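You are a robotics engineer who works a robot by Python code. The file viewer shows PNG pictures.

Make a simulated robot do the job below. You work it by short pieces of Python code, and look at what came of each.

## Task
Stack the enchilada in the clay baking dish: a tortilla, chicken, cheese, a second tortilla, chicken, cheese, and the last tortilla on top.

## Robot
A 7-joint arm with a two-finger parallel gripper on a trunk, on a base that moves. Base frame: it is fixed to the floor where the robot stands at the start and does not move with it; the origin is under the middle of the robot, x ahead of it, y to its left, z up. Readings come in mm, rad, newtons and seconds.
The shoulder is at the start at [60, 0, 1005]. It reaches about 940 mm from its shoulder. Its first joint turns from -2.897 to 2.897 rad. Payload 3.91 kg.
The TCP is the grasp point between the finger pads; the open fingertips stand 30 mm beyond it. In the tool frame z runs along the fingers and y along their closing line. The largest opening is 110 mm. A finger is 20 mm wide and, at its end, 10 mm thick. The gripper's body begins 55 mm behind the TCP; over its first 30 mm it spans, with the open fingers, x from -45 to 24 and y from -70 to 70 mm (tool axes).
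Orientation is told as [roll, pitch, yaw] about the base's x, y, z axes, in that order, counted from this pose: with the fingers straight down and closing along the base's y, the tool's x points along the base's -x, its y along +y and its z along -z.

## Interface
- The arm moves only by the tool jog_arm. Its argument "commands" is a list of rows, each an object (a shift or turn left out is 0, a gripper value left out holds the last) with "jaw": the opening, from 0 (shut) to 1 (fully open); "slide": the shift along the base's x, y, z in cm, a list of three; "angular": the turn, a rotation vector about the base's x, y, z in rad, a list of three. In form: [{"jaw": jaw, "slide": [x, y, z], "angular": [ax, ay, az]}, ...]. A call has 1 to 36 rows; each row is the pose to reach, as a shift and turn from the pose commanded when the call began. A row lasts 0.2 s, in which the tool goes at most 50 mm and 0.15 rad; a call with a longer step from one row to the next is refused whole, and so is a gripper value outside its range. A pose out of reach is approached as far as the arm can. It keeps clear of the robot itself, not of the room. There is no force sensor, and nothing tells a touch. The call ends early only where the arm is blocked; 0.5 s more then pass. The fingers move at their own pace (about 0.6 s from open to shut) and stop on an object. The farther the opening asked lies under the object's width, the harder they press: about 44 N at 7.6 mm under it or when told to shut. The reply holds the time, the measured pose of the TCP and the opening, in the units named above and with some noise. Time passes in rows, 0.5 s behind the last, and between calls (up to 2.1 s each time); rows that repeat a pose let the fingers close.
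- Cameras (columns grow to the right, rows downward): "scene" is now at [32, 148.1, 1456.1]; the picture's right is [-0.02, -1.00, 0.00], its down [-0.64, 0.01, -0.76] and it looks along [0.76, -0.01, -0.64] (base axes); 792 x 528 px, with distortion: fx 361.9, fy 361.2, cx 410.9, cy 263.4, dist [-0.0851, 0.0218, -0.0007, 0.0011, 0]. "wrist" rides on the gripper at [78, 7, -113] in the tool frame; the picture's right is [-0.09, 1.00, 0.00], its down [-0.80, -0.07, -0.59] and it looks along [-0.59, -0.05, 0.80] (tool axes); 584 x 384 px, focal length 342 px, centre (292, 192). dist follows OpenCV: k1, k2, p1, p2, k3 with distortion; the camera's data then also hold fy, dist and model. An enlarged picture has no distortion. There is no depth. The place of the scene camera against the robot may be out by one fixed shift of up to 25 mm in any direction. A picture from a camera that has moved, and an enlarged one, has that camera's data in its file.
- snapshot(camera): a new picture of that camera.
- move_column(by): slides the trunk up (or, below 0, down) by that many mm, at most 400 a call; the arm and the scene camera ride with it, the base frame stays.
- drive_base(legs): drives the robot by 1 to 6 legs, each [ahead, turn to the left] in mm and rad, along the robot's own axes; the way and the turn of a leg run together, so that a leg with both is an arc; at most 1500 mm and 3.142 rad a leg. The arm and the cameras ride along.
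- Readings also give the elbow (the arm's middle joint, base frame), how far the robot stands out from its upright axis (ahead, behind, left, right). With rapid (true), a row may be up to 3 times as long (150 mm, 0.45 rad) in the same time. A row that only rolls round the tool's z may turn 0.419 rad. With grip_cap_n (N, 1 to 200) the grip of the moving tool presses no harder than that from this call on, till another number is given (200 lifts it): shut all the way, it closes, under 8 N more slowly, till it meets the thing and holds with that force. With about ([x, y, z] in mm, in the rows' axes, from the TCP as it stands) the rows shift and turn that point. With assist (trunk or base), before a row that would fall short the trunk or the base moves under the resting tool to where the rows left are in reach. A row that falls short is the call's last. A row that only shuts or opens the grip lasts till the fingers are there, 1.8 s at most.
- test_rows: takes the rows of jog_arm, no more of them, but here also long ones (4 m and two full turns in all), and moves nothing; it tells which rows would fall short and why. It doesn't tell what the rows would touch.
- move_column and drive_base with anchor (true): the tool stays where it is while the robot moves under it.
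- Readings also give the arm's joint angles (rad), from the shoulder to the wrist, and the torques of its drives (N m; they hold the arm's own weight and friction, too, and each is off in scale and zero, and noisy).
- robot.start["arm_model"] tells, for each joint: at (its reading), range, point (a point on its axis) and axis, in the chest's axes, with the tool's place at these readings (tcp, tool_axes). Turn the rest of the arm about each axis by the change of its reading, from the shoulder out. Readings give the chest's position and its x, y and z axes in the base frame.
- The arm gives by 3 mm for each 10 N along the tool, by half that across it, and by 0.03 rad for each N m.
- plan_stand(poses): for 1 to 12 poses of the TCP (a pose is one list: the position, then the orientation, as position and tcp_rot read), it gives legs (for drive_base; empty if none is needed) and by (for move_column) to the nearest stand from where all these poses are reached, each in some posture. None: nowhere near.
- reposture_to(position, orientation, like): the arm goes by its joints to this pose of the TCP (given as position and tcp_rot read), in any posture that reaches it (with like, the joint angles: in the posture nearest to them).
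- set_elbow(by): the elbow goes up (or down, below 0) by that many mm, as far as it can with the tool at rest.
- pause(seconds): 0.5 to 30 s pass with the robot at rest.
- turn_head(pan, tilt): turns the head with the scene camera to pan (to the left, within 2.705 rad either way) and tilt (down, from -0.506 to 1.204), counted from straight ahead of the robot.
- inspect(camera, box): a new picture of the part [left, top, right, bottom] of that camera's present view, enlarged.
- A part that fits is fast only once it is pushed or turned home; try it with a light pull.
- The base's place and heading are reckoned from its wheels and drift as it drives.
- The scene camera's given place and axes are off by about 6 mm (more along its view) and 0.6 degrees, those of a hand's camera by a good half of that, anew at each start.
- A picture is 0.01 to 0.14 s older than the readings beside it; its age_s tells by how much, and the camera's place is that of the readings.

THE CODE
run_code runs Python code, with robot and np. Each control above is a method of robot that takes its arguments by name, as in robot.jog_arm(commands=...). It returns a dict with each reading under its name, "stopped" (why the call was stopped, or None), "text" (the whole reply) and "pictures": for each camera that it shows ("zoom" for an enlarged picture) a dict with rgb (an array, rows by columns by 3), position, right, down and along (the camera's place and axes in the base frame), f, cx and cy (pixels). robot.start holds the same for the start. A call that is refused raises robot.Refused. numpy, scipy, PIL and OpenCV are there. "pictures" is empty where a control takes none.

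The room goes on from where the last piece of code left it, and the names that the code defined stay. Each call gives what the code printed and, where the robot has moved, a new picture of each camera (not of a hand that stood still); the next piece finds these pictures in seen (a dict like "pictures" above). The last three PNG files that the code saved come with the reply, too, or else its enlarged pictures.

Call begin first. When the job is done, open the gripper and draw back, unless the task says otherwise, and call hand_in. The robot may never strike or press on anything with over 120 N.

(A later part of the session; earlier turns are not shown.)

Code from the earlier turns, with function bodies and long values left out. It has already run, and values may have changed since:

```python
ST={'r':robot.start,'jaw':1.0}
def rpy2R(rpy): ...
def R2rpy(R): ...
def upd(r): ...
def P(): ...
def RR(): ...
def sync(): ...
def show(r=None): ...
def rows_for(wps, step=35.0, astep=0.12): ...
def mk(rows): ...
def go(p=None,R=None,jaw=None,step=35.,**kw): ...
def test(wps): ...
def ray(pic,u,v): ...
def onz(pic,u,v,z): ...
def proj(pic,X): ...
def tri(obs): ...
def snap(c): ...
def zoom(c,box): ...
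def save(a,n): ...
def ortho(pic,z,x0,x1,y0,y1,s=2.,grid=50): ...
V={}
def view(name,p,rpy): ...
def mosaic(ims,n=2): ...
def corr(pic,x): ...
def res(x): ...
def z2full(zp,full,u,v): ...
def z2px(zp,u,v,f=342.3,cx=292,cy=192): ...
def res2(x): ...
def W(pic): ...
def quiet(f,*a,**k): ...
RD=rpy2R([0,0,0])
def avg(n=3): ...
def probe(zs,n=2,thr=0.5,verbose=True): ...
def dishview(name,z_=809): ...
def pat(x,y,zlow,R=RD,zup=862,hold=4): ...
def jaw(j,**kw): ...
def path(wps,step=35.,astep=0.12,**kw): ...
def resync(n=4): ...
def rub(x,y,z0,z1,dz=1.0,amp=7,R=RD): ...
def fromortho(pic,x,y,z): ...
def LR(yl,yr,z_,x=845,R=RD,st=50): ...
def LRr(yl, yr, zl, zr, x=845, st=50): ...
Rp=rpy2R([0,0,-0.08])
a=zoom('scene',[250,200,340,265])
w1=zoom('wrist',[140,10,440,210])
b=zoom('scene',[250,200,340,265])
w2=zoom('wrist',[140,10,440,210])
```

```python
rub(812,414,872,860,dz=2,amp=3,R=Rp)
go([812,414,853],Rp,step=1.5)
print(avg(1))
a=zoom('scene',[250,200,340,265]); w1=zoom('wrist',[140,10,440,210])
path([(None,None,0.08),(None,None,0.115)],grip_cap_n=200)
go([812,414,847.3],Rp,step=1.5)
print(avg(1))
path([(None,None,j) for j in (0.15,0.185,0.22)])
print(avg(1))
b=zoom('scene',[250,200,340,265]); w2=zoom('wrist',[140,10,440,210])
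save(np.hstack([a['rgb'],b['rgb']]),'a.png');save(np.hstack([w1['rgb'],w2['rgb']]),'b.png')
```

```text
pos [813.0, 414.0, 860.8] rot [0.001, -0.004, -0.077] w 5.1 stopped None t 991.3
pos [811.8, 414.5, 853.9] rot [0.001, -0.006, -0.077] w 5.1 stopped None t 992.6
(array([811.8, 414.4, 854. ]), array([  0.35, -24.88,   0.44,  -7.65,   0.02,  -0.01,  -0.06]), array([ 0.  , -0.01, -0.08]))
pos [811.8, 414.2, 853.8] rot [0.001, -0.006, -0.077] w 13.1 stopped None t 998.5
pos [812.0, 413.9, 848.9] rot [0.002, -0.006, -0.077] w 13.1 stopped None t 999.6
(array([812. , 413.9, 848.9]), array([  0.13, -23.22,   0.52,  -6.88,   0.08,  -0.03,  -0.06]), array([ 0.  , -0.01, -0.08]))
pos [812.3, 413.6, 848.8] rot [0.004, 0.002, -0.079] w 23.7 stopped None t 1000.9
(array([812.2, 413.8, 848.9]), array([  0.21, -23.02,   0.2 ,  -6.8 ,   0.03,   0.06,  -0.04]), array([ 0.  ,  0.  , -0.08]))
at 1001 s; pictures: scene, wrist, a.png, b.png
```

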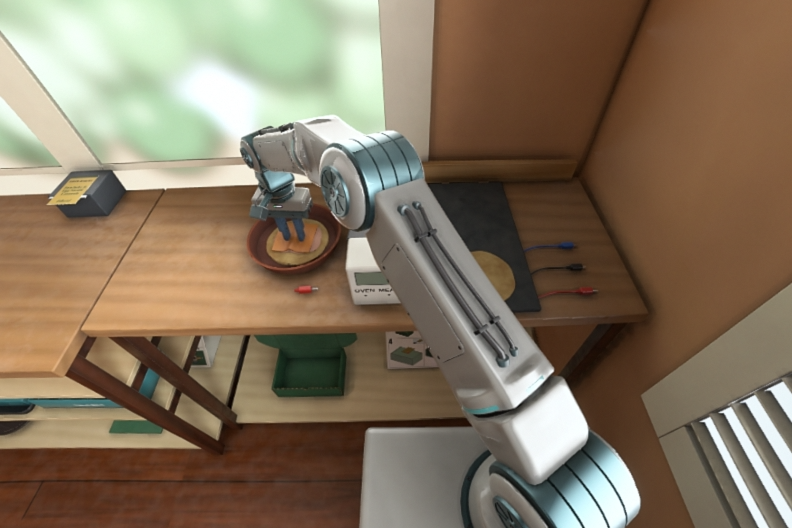

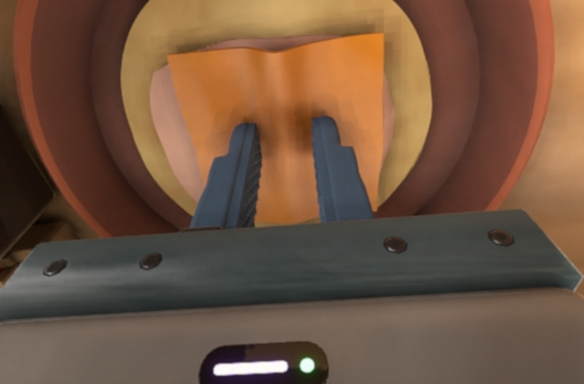

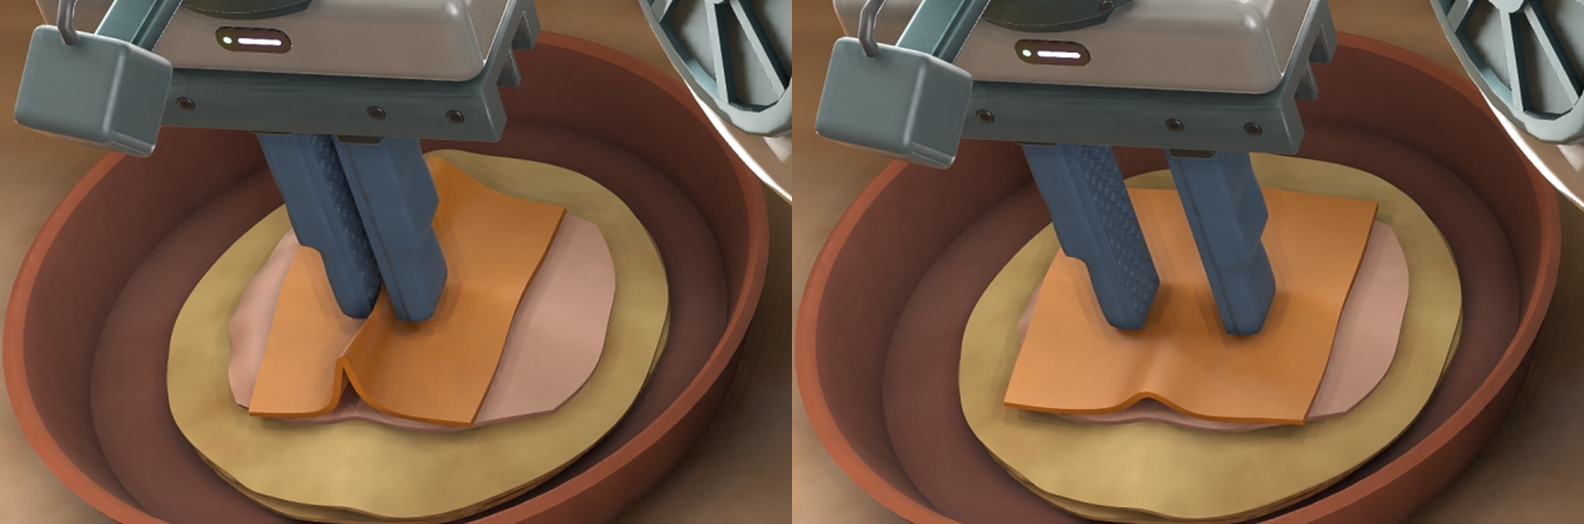

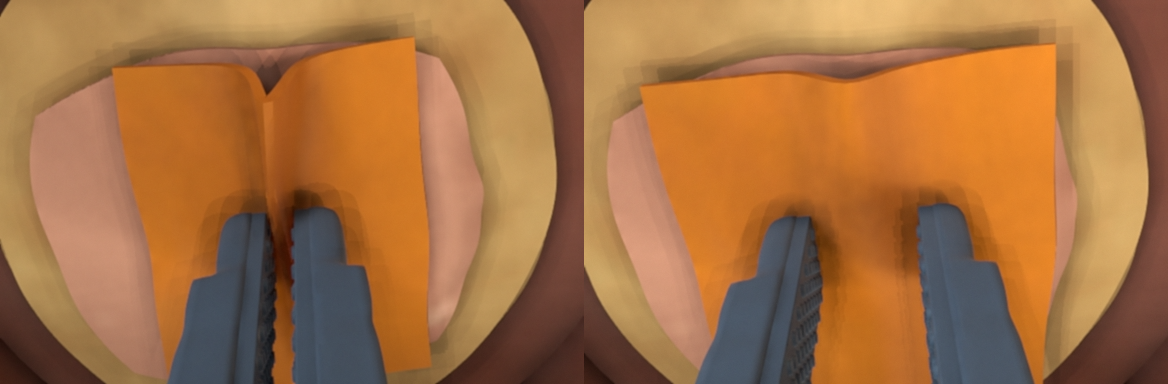

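```python
path([(None,None,0.255)])
robot.pause(seconds=3)
path([([812,414,860],Rp,None,3),([812,414,885],Rp,None,10)])
jaw(0.02)
pat(784,417,846.8,R=Rp,zup=874)
pat(841,413,846.8,R=Rp,zup=874)
pat(812,415,846.8,R=Rp,zup=874)
path([([812,415,895],RD,None),([745,414,1010],RD,0.9)])
robot.pause(seconds=0.5)
dishview('d9',818)
save(zoom('scene',[250,200,340,270])['rgb'],'a.png')
```

```text
pos [812.2, 413.9, 848.9] rot [0.004, 0.002, -0.079] w 27.5 stopped None t 1002.0
pos [813.7, 414.1, 886.1] rot [0.003, 0.002, -0.079] w 27.5 stopped None t 1007.1
jaw 1.3
pos [784.9, 418.3, 848.2] rot [0.003, 0.002, -0.079] w 1.3 stopped None t 1010.1
[  0.25 -22.64   0.49  -6.86   0.03  -0.07  -0.06]
pos [783.5, 418.0, 874.6] rot [0.003, 0.002, -0.079] w 1.3 stopped None t 1012.1
pos [841.2, 413.5, 848.2] rot [0.005, -0.002, -0.078] w 1.3 stopped None t 1014.7
[  0.43 -24.23   0.04  -7.11  -0.04  -0.06  -0.06]
pos [841.6, 413.7, 874.0] rot [0.003, -0.002, -0.078] w 1.3 stopped None t 1016.6
pos [812.3, 416.2, 848.3] rot [0.003, -0.002, -0.078] w 1.3 stopped None t 1019.0
[  0.13 -23.09   0.34  -6.82   0.05  -0.05  -0.06]
pos [811.7, 416.1, 874.3] rot [0.003, 0.0, -0.078] w 1.3 stopped None t 1020.9
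pos [745.7, 415.9, 1009.3] rot [-0.001, -0.001, -0.001] w 99.4 stopped None t 1022.4
at 1023 s; pictures: scene, wrist, dish.png, a.png
```

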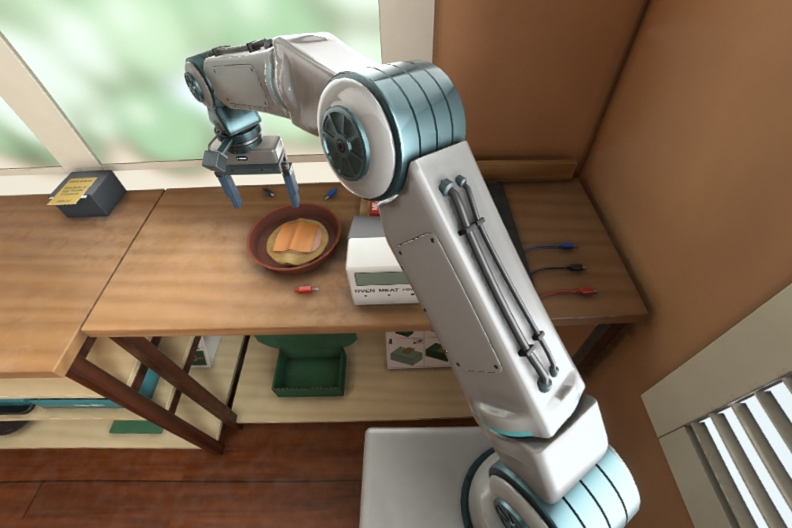

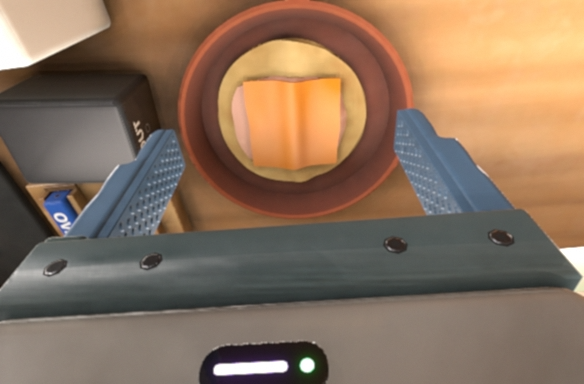

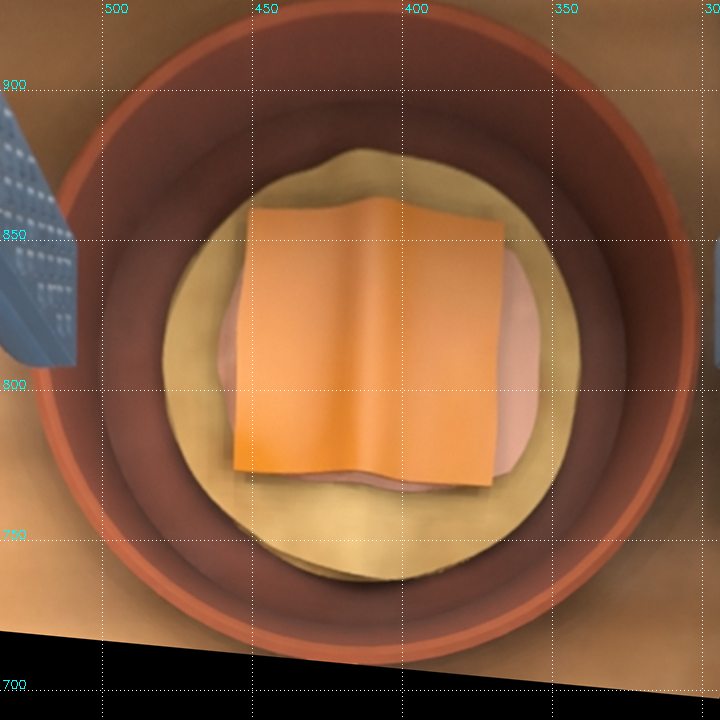

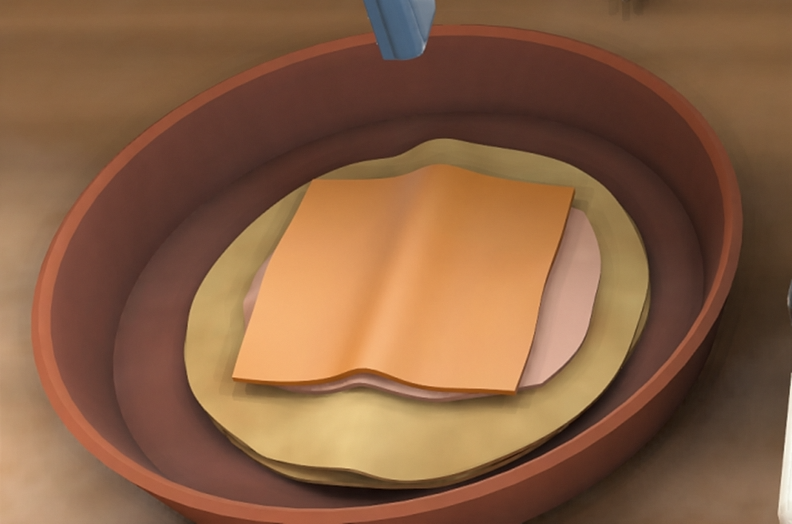

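```python
path([([745,414,1040],RD,None),([650,-5,1030],RD,None),([645,-5,980],RD,None)])
robot.pause(seconds=0.5)
pic=snap('wrist');V['t3']=pic
o=ortho(W(pic),814,590,830,-130,110,3);save(o,'o.png')
jaw(0.50)
path([([697,-1,880],RD,None),([697,-1,853],RD,None,8)])
L=probe(np.arange(849,839,-1.),thr=0.4)
zc=L[-1][0]
go([697,-1,zc-1.2])
print(avg(1))
path([(None,None,j) for j in (0.45,0.40,0.35)])
print(avg(1))
save(zoom('scene',[430,235,550,325])['rgb'],'a.png')
```

```text
pos [645.6, -5.4, 980.2] rot [-0.001, -0.001, -0.001] w 99.4 stopped None t 1026.5
jaw 54.6
pos [697.1, -0.9, 853.3] rot [-0.003, 0.001, -0.001] w 54.6 stopped None t 1029.8
849.0 [-0.6 -0.5  0.8] [  0.25 -14.96  -0.75  -5.4    0.01   0.03  -0.08] [-1. -1. -1.]
848.0 [0.55 1.   0.4 ] [  0.24 -15.08  -0.8   -5.36   0.01   0.03  -0.08] [-1. -1. -1.]
847.0 [ 0.2  1.3 -0.4] [  0.25 -15.1   -0.84  -5.36   0.01   0.01  -0.08] [-1. -1. -1.]
846.0 [-0.35  1.1  -0.85] [  0.22 -15.12  -0.72  -5.34   0.01   0.02  -0.07] [-1. -1. -1.]
845.0 [-0.3   1.1   0.15] [  0.27 -14.99  -0.72  -5.34   0.04   0.03  -0.06] [-1. -1. -1.]
844.0 [0.7  0.9  0.35] [  0.23 -15.18  -0.75  -5.24   0.01   0.01  -0.06] [-1. -1. -1.]
843.0 [0.1 1.  0.4] [  0.18 -15.    -0.65  -5.18   0.03   0.01  -0.07] [-1. -1. -1.]
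842.0 [0.1  0.55 1.3 ] [  0.63 -14.04  -1.25  -4.88  -0.11  -0.01  -0.07] [ 0. -1. -1.]
pos [697.1, -0.3, 843.2] rot [0.0, -0.001, -0.001] w 54.6 stopped None t 1041.5
(array([697.2,  -0.5, 843.2]), array([  1.04, -11.93,  -1.46,  -3.95,  -0.13,  -0.1 ,  -0.06]), array([ 0., -0., -0.]))
pos [697.6, 0.1, 844.8] rot [0.0, -0.003, -0.003] w 37.6 stopped None t 1043.4
(array([697.6,   0.2, 844.8]), array([  0.18, -11.96,  -0.54,  -3.88,   0.09,  -0.43,  -0.09]), array([ 0.,  0., -0.]))
at 1044 s; pictures: scene, wrist, o.png, a.png
```

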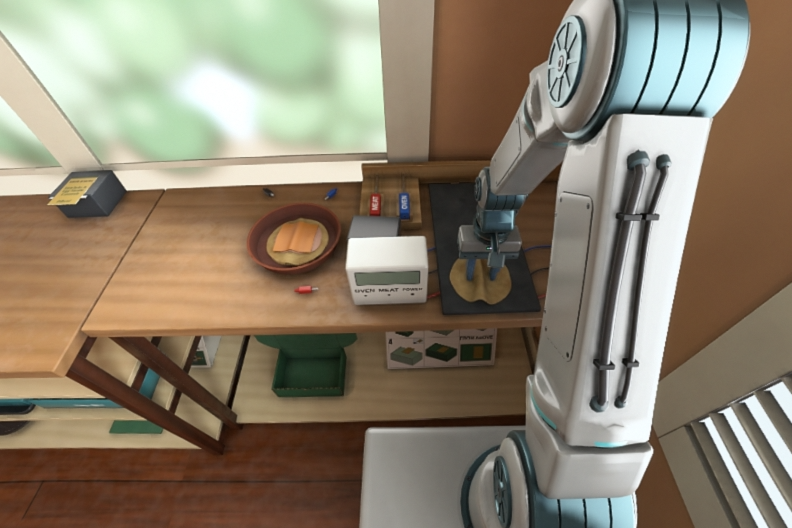

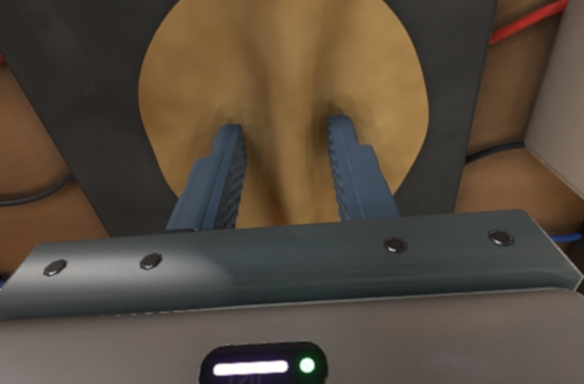

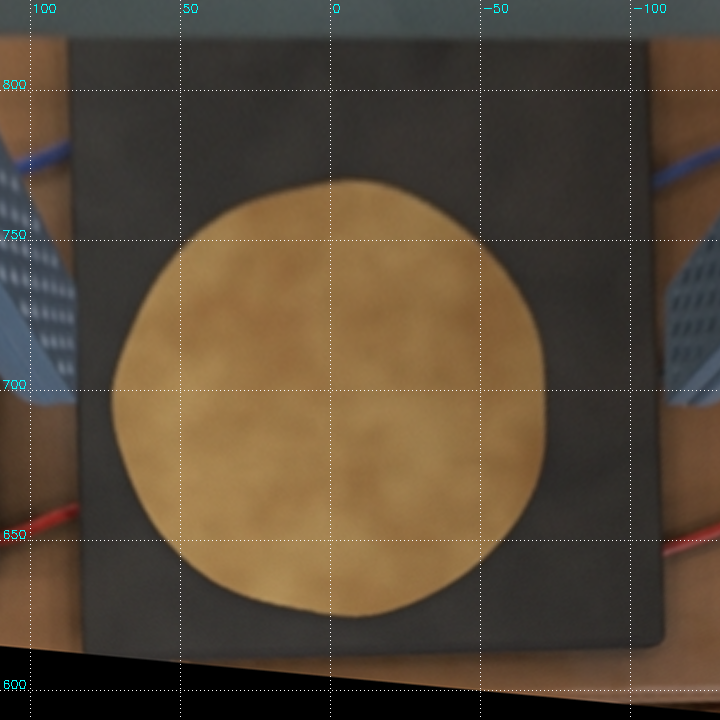

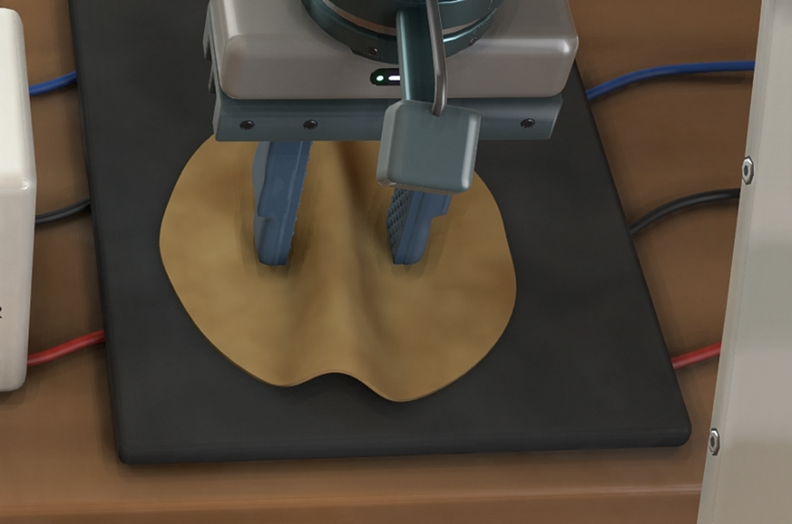

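```python
go([697,-1,zc-0.2])
path([(None,None,j) for j in (0.30,0.25,0.20,0.15,0.11)],grip_cap_n=10)
path([(None,None,j) for j in (0.07,0.018,0.018,0.018,0.018)])
print(avg(1),ST['r']['gripper_width'])
assert 2.5<ST['r']['gripper_width']<6
path([([697,-1,875],RD,None,5),([697,-1,930],RD,None,10)])
a=zoom('scene',[430,205,570,325])
```

```text
pos [697.2, 0.4, 844.8] rot [0.0, -0.004, -0.001] w 38.0 stopped None t 1044.9
pos [697.3, 0.5, 844.8] rot [0.0, -0.004, -0.001] w 10.0 stopped None t 1047.9
pos [696.4, -1.0, 843.3] rot [0.0, -0.006, -0.001] w 5.2 stopped None t 1049.1
(array([696.4,  -1. , 843.3]), array([  0.25, -13.  ,  -0.85,  -4.16,  -0.01,  -0.03,  -0.05]), array([ 0.  , -0.01, -0.  ])) 5.2
pos [697.8, -0.8, 931.4] rot [0.0, -0.004, -0.002] w 3.4 stopped None t 1052.7
at 1053 s; pictures: scene, wrist, 1206_zoom.png
```

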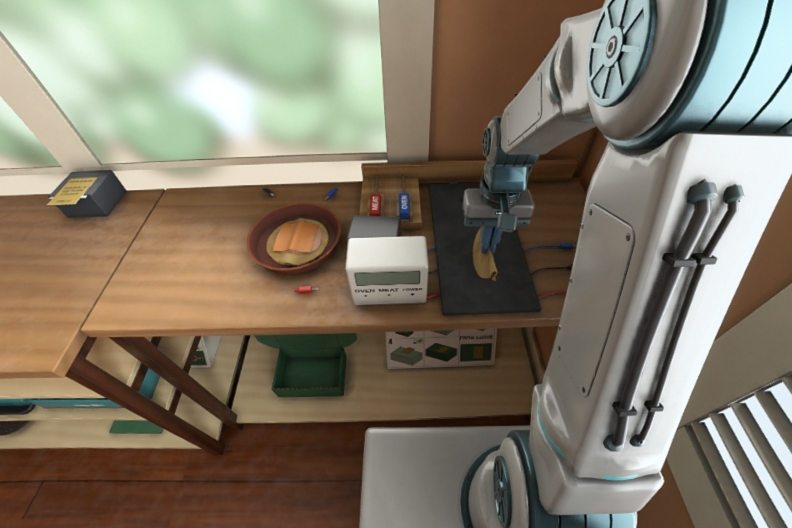

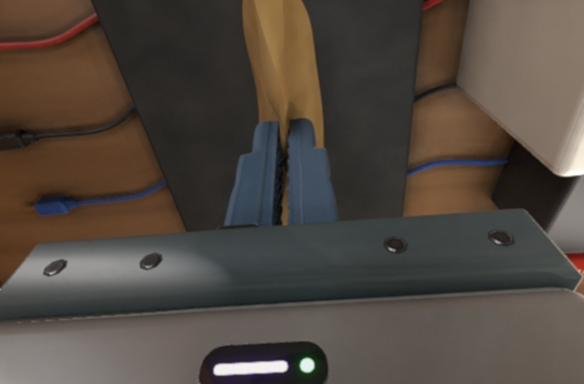

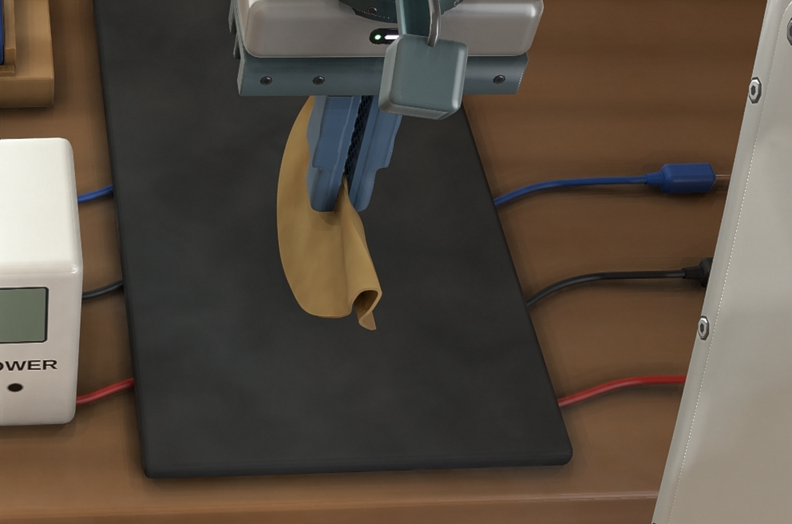

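```python
path([([700,0,1055],RD,None,18),([810,411,1055],RD,None),([810,411,915],RD,None)],step=22)
go([810,411,903],step=4)
rub(810,411,901,887,dz=1.4,amp=5)
a=zoom('scene',[245,190,345,280]); w1=snap('wrist')
rub(810,411,885,873,dz=2,amp=4)
b=zoom('scene',[245,190,345,280]); w2=snap('wrist')
save(np.hstack([a['rgb'],b['rgb']]),'a.png');save(np.hstack([w1['rgb'],w2['rgb']]),'b.png')
```

```text
pos [809.6, 411.3, 913.8] rot [0.0, -0.004, -0.002] w 3.4 stopped None t 1060.3
pos [810.6, 411.7, 901.4] rot [0.0, -0.004, -0.002] w 3.4 stopped None t 1061.4
pos [808.6, 411.0, 886.7] rot [0.0, -0.002, -0.002] w 3.4 stopped None t 1068.5
pos [809.8, 410.9, 872.5] rot [0.0, -0.002, -0.002] w 3.4 stopped None t 1073.2
at 1073 s; pictures: scene, wrist, a.png, b.png
```

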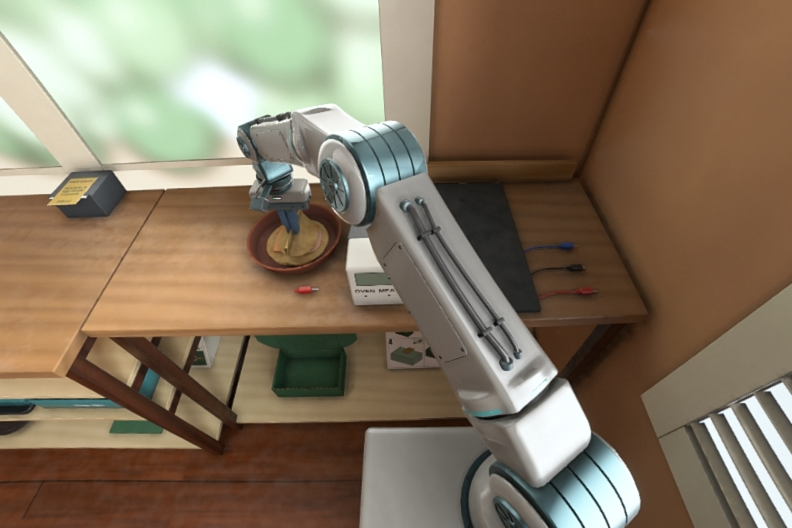

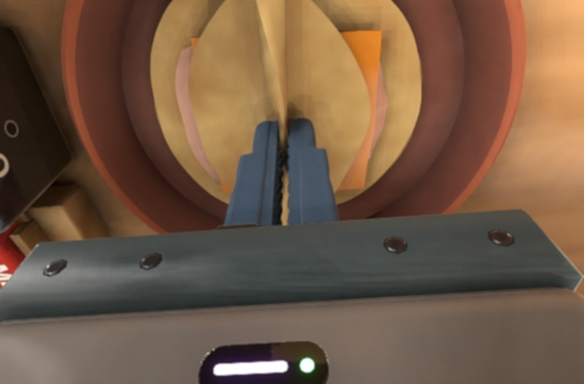

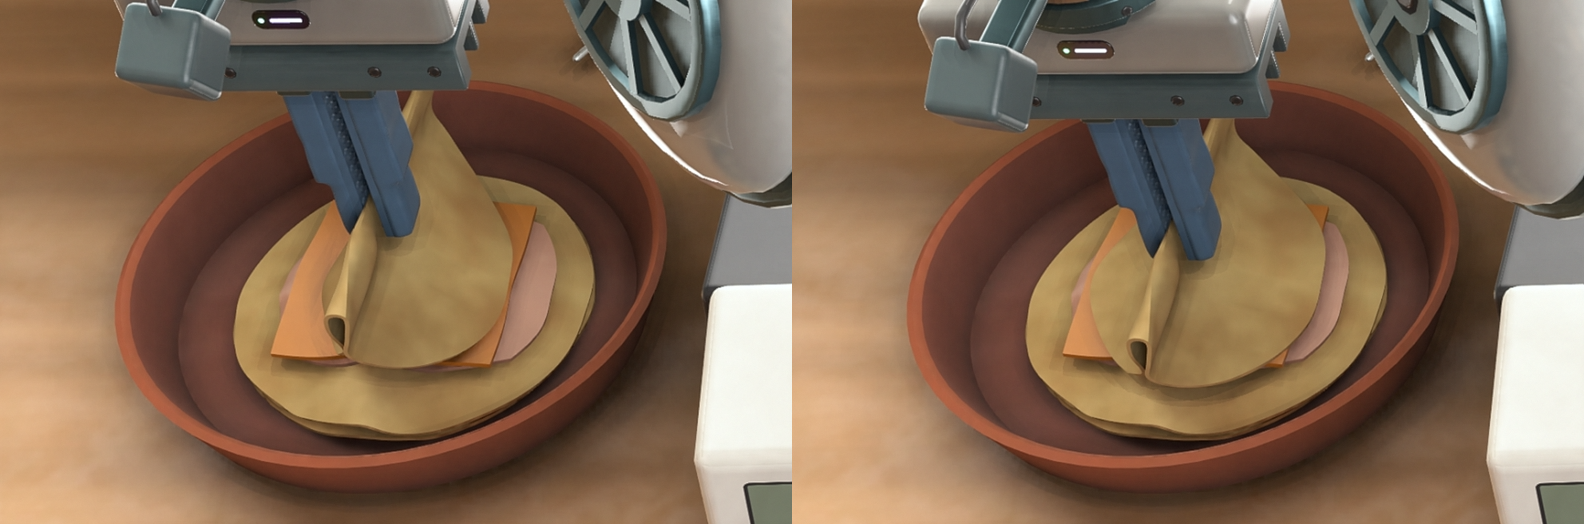

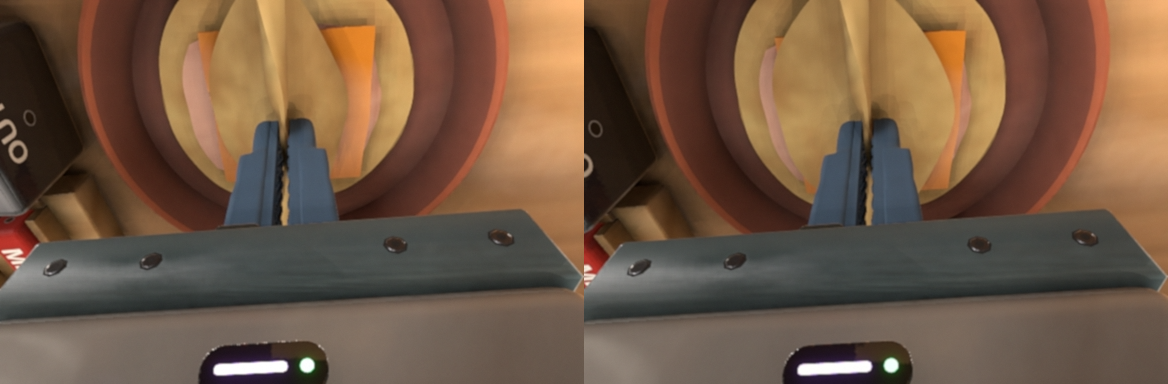

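```python
rub(810,412,871,865,dz=2,amp=3)
go([810,412,853],step=1.5)
print(avg(1))
a=zoom('scene',[245,190,345,280])
path([(None,None,0.07),(None,None,0.11)],grip_cap_n=200)
go([810,412,848.8],step=1.5)
print(avg(1))
path([(None,None,j) for j in (0.15,0.19,0.23,0.27,0.31,0.35,0.39)])
print(avg(2))
b=zoom('scene',[245,190,345,280])
save(np.hstack([a['rgb'],b['rgb']]),'a.png')
```

```text
pos [810.3, 412.6, 864.7] rot [0.0, -0.004, -0.002] w 3.4 stopped None t 1075.4
pos [808.9, 411.8, 853.0] rot [0.0, -0.004, -0.002] w 3.4 stopped None t 1077.3
(array([808.9, 411.7, 853.1]), array([  0.  , -24.25,   0.59,  -7.41,   0.06,   0.06,  -0.06]), array([ 0., -0., -0.]))
pos [808.9, 412.2, 853.1] rot [0.0, -0.004, -0.002] w 12.5 stopped None t 1083.6
pos [810.4, 412.2, 851.8] rot [0.0, -0.004, -0.002] w 12.4 stopped None t 1084.3
(array([810.4, 412.3, 851.7]), array([  0.17, -23.27,   0.19,  -6.99,   0.01,   0.  ,  -0.07]), array([ 0., -0., -0.]))
pos [810.6, 412.2, 851.5] rot [0.002, -0.002, -0.002] w 42.1 stopped None t 1086.6
(array([810.7, 412.2, 851.4]), array([  0.24, -22.54,   0.31,  -6.57,   0.06,   0.03,  -0.07]), array([ 0., -0., -0.]))
at 1088 s; pictures: scene, wrist, a.png
```

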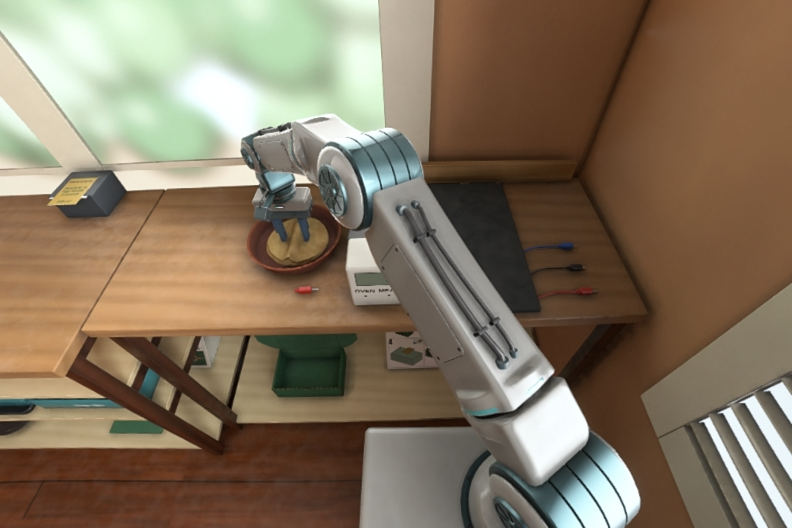

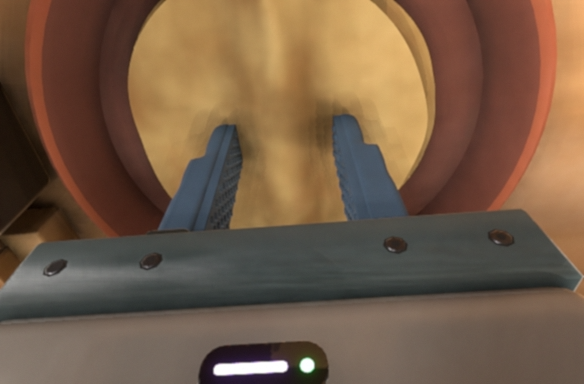

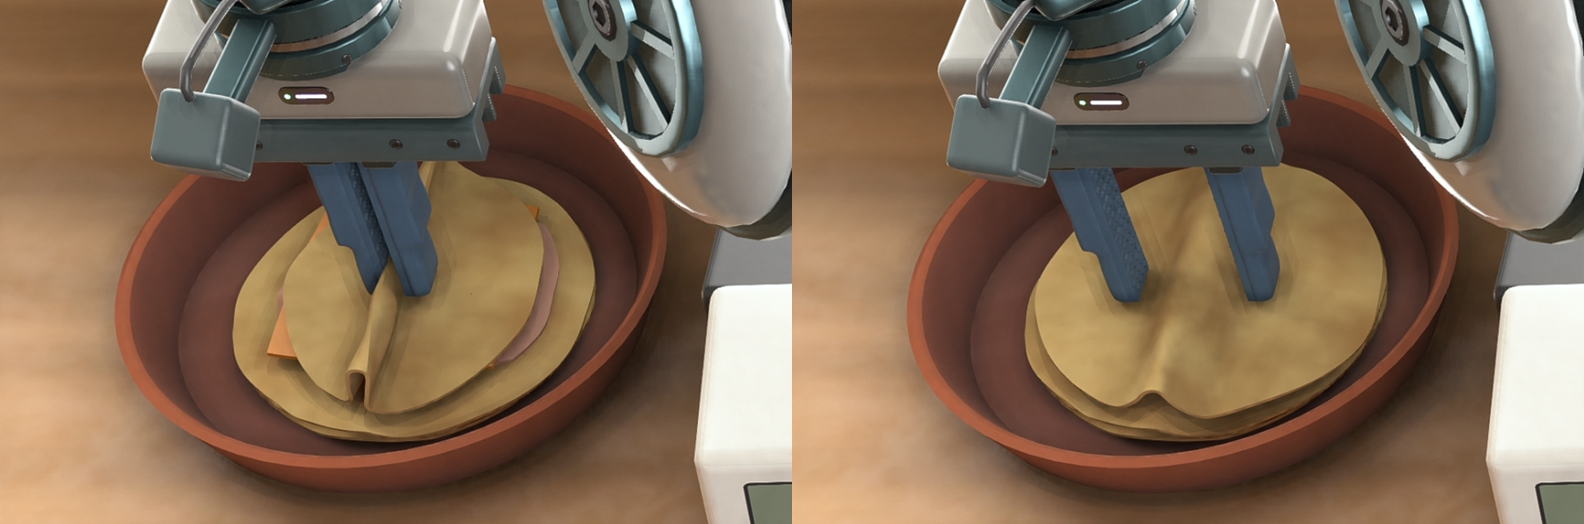

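```python
path([([810,413,849.2],RD,0.43),([810,414,849.2],RD,0.47),([810,414.5,849.2],RD,0.51)])
print(avg(2))
a=zoom('scene',[245,190,345,280])
robot.pause(seconds=15)
path([([810,414.5,863],RD,None,3),([810,414.5,890],RD,None,10),([745,414,1010],RD,0.9)])
robot.pause(seconds=0.5)
b=zoom('scene',[245,190,345,280])
dishview('d10',818)
save(np.hstack([a['rgb'],b['rgb']]),'a.png')
```

```text
pos [810.5, 415.4, 850.1] rot [0.0, -0.002, -0.002] w 56.1 stopped None t 1088.5
(array([810.5, 415.3, 850.2]), array([ -0.22, -23.34,   0.68,  -7.25,   0.17,  -0.21,  -0.06]), array([ 0., -0., -0.]))
pos [744.5, 415.6, 1009.6] rot [-0.005, -0.002, -0.002] w 98.9 stopped None t 1107.4
at 1108 s; pictures: scene, wrist, dish.png, a.png
```

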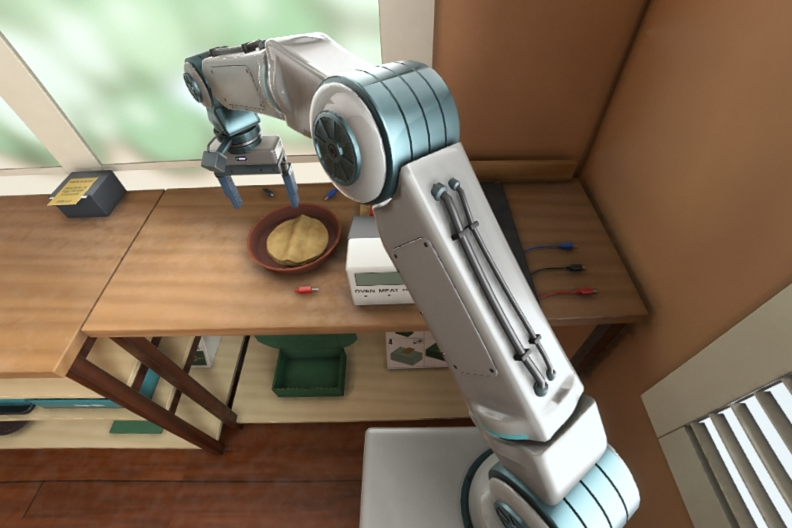

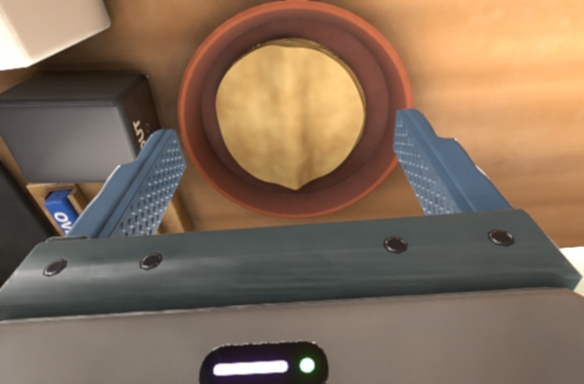

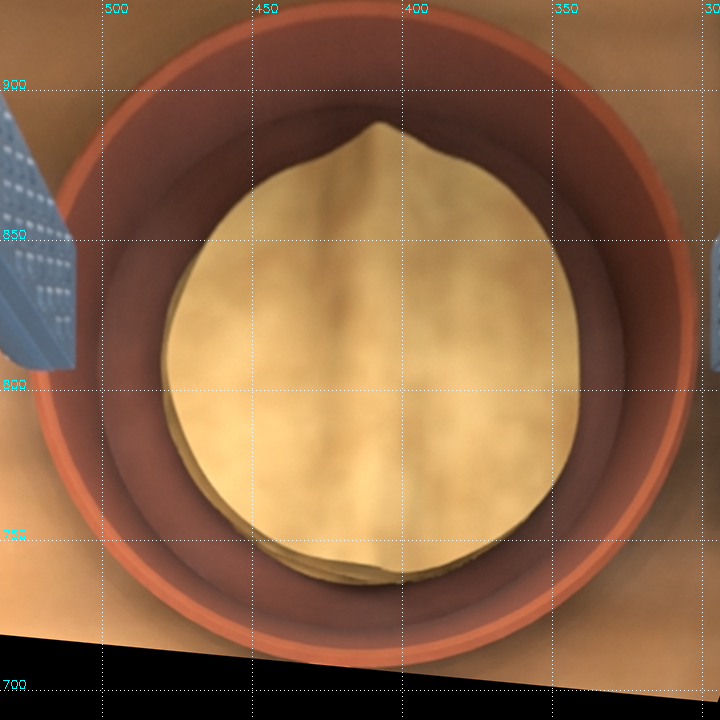

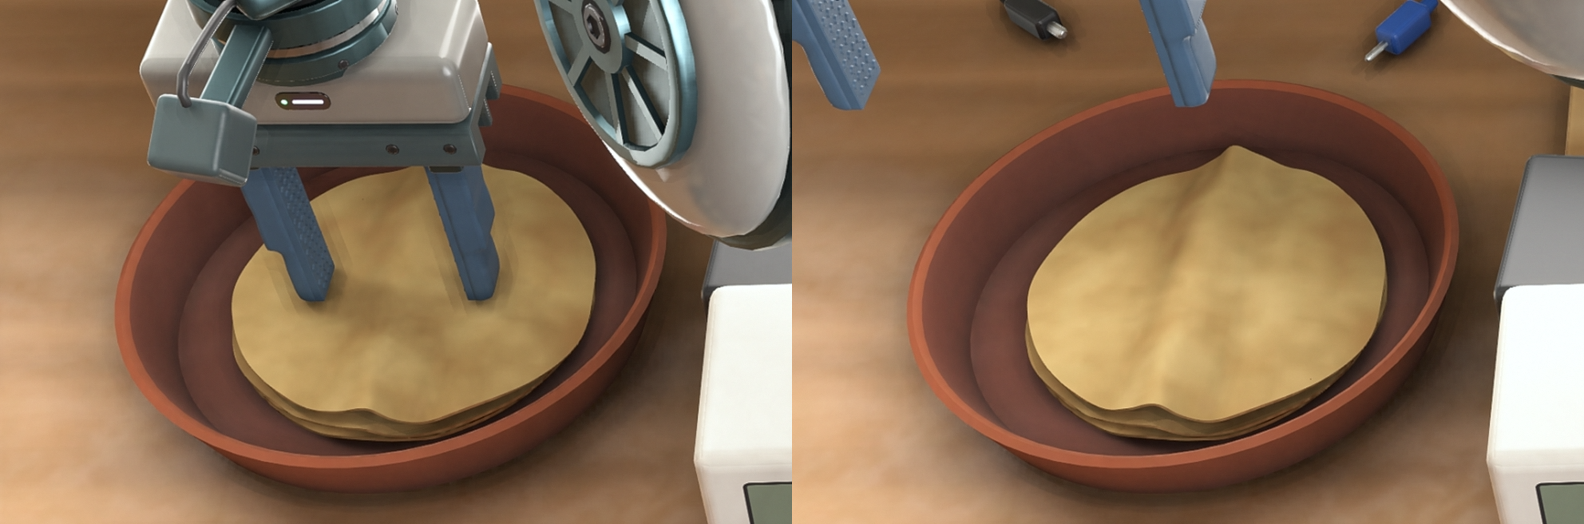

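```python
jaw(0.02)
go([810,412,895],RD)
pat(868,408,845,zup=880)
pat(845,409,848.8,zup=880)
pat(752,411,845,zup=880)
pat(780,412,848.8,zup=880)
pat(812,411,848.8,zup=880)
path([([812,412,900],RD,None),([745,414,1010],RD,1.0)])
robot.pause(seconds=2)
dishview('d11',818)
save(zoom('scene',[245,190,345,280])['rgb'],'a.png')
```

```text
jaw 3.0
pos [809.5, 412.7, 896.2] rot [0.002, 0.0, -0.004] w 3.0 stopped None t 1110.6
pos [868.8, 407.3, 847.8] rot [0.004, -0.001, -0.004] w 1.7 stopped None t 1113.4
[ -0.1  -23.35  -0.09  -6.37   0.11   0.05  -0.07]
pos [868.8, 407.9, 879.6] rot [0.002, 0.0, -0.004] w 2.2 stopped None t 1115.4
pos [844.2, 410.4, 851.4] rot [0.002, 0.0, -0.004] w 2.2 stopped None t 1118.0
[  0.2  -24.52   0.02  -7.32   0.01  -0.02  -0.05]
pos [844.2, 409.3, 881.0] rot [0.002, 0.0, -0.004] w 2.2 stopped None t 1120.1
pos [752.8, 412.0, 845.1] rot [0.002, 0.0, -0.004] w 2.2 stopped None t 1123.2
[  0.28 -22.84   0.43  -7.25   0.06   0.01  -0.07]
pos [752.7, 411.4, 880.3] rot [0.002, 0.0, -0.004] w 2.2 stopped None t 1125.2
pos [779.8, 412.5, 850.1] rot [0.002, -0.001, -0.004] w 2.2 stopped None t 1127.9
[  0.27 -22.29   0.27  -6.87   0.05  -0.1   -0.05]
pos [779.6, 412.1, 878.8] rot [0.002, -0.001, -0.004] w 2.2 stopped None t 1129.8
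pos [813.4, 411.5, 850.9] rot [0.002, -0.001, -0.004] w 2.2 stopped None t 1132.5
[  0.44 -23.41   0.13  -6.88  -0.02  -0.02  -0.06]
pos [811.2, 410.6, 880.2] rot [0.002, 0.0, -0.004] w 2.2 stopped None t 1134.4
pos [746.1, 415.1, 1009.4] rot [-0.001, 0.004, 0.003] w 109.5 stopped None t 1135.8
at 1138 s; pictures: scene, wrist, dish.png, a.png
```

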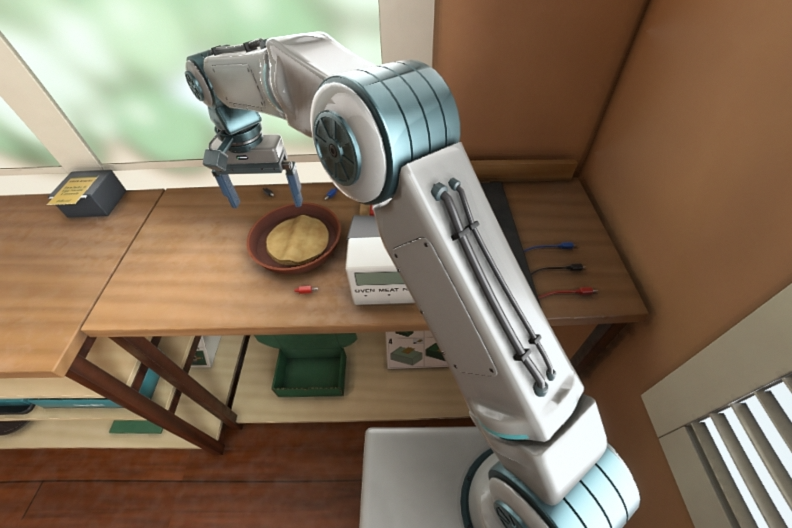

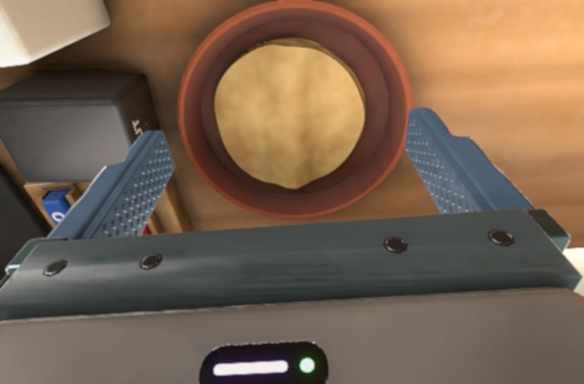

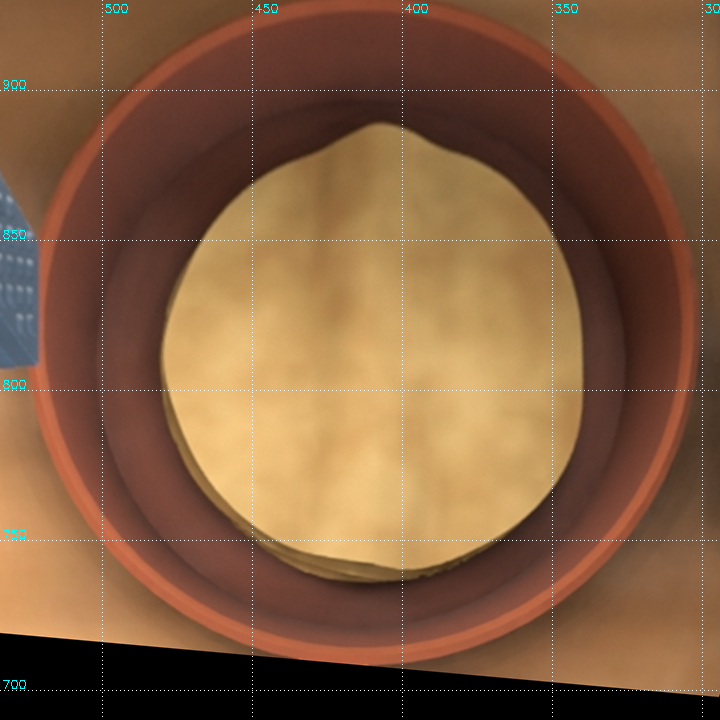

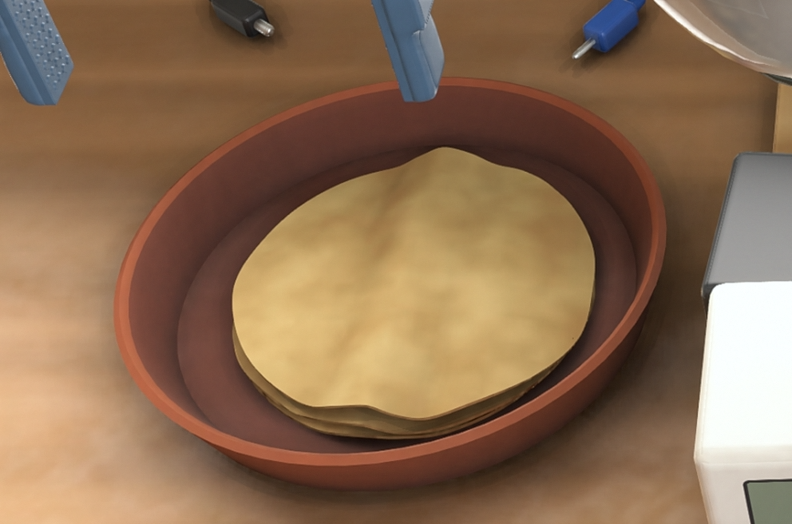

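```python
path([([720,300,1110],RD,1.0),([660,0,1130],RD,1.0)])
robot.pause(seconds=3)
z=zoom('scene',[225,150,600,330])
show()
```

```text
pos [660.0, 0.6, 1131.0] rot [0.001, 0.004, 0.003] w 109.5 stopped None t 1141.0
pos [660.0, 0.6, 1131.0] rot [0.001, 0.004, 0.003] w 109.5 stopped None t 1141.0
at 1144 s; pictures: scene, wrist, 1265_zoom.png
```

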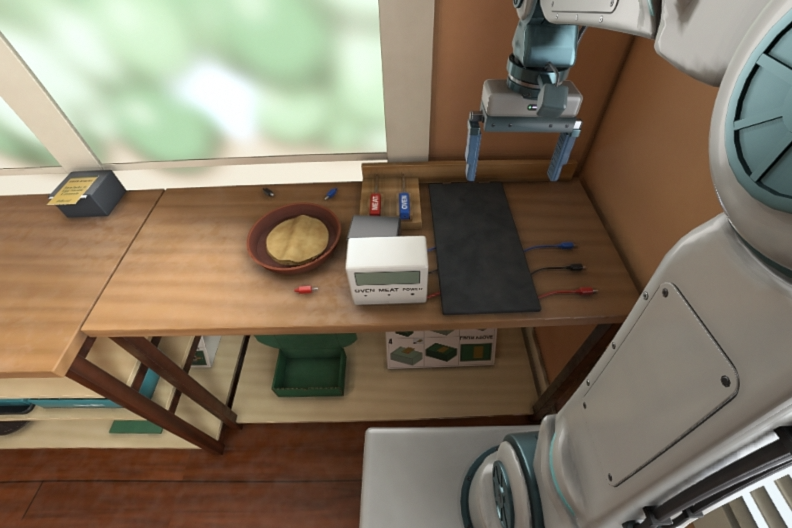

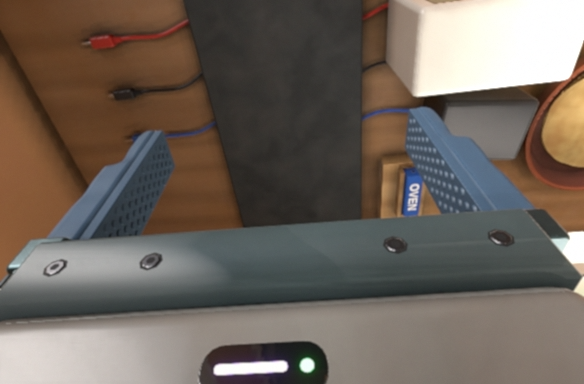

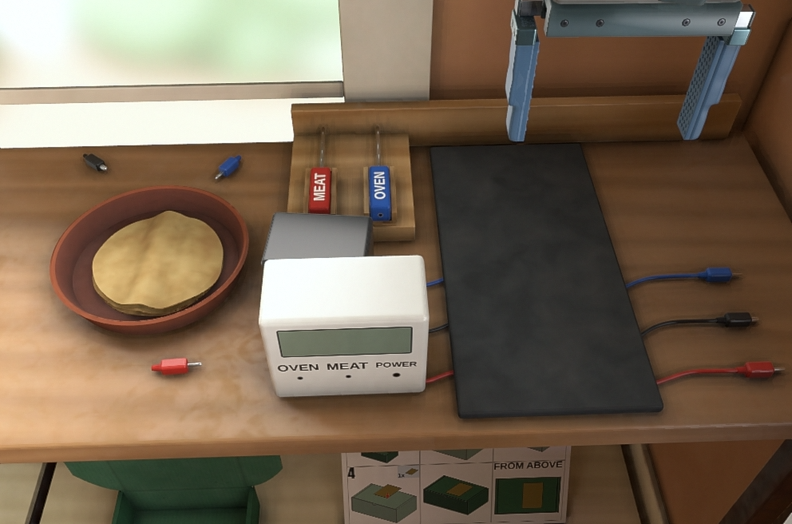

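Request:
hand_in()

```text
Handed in.
```

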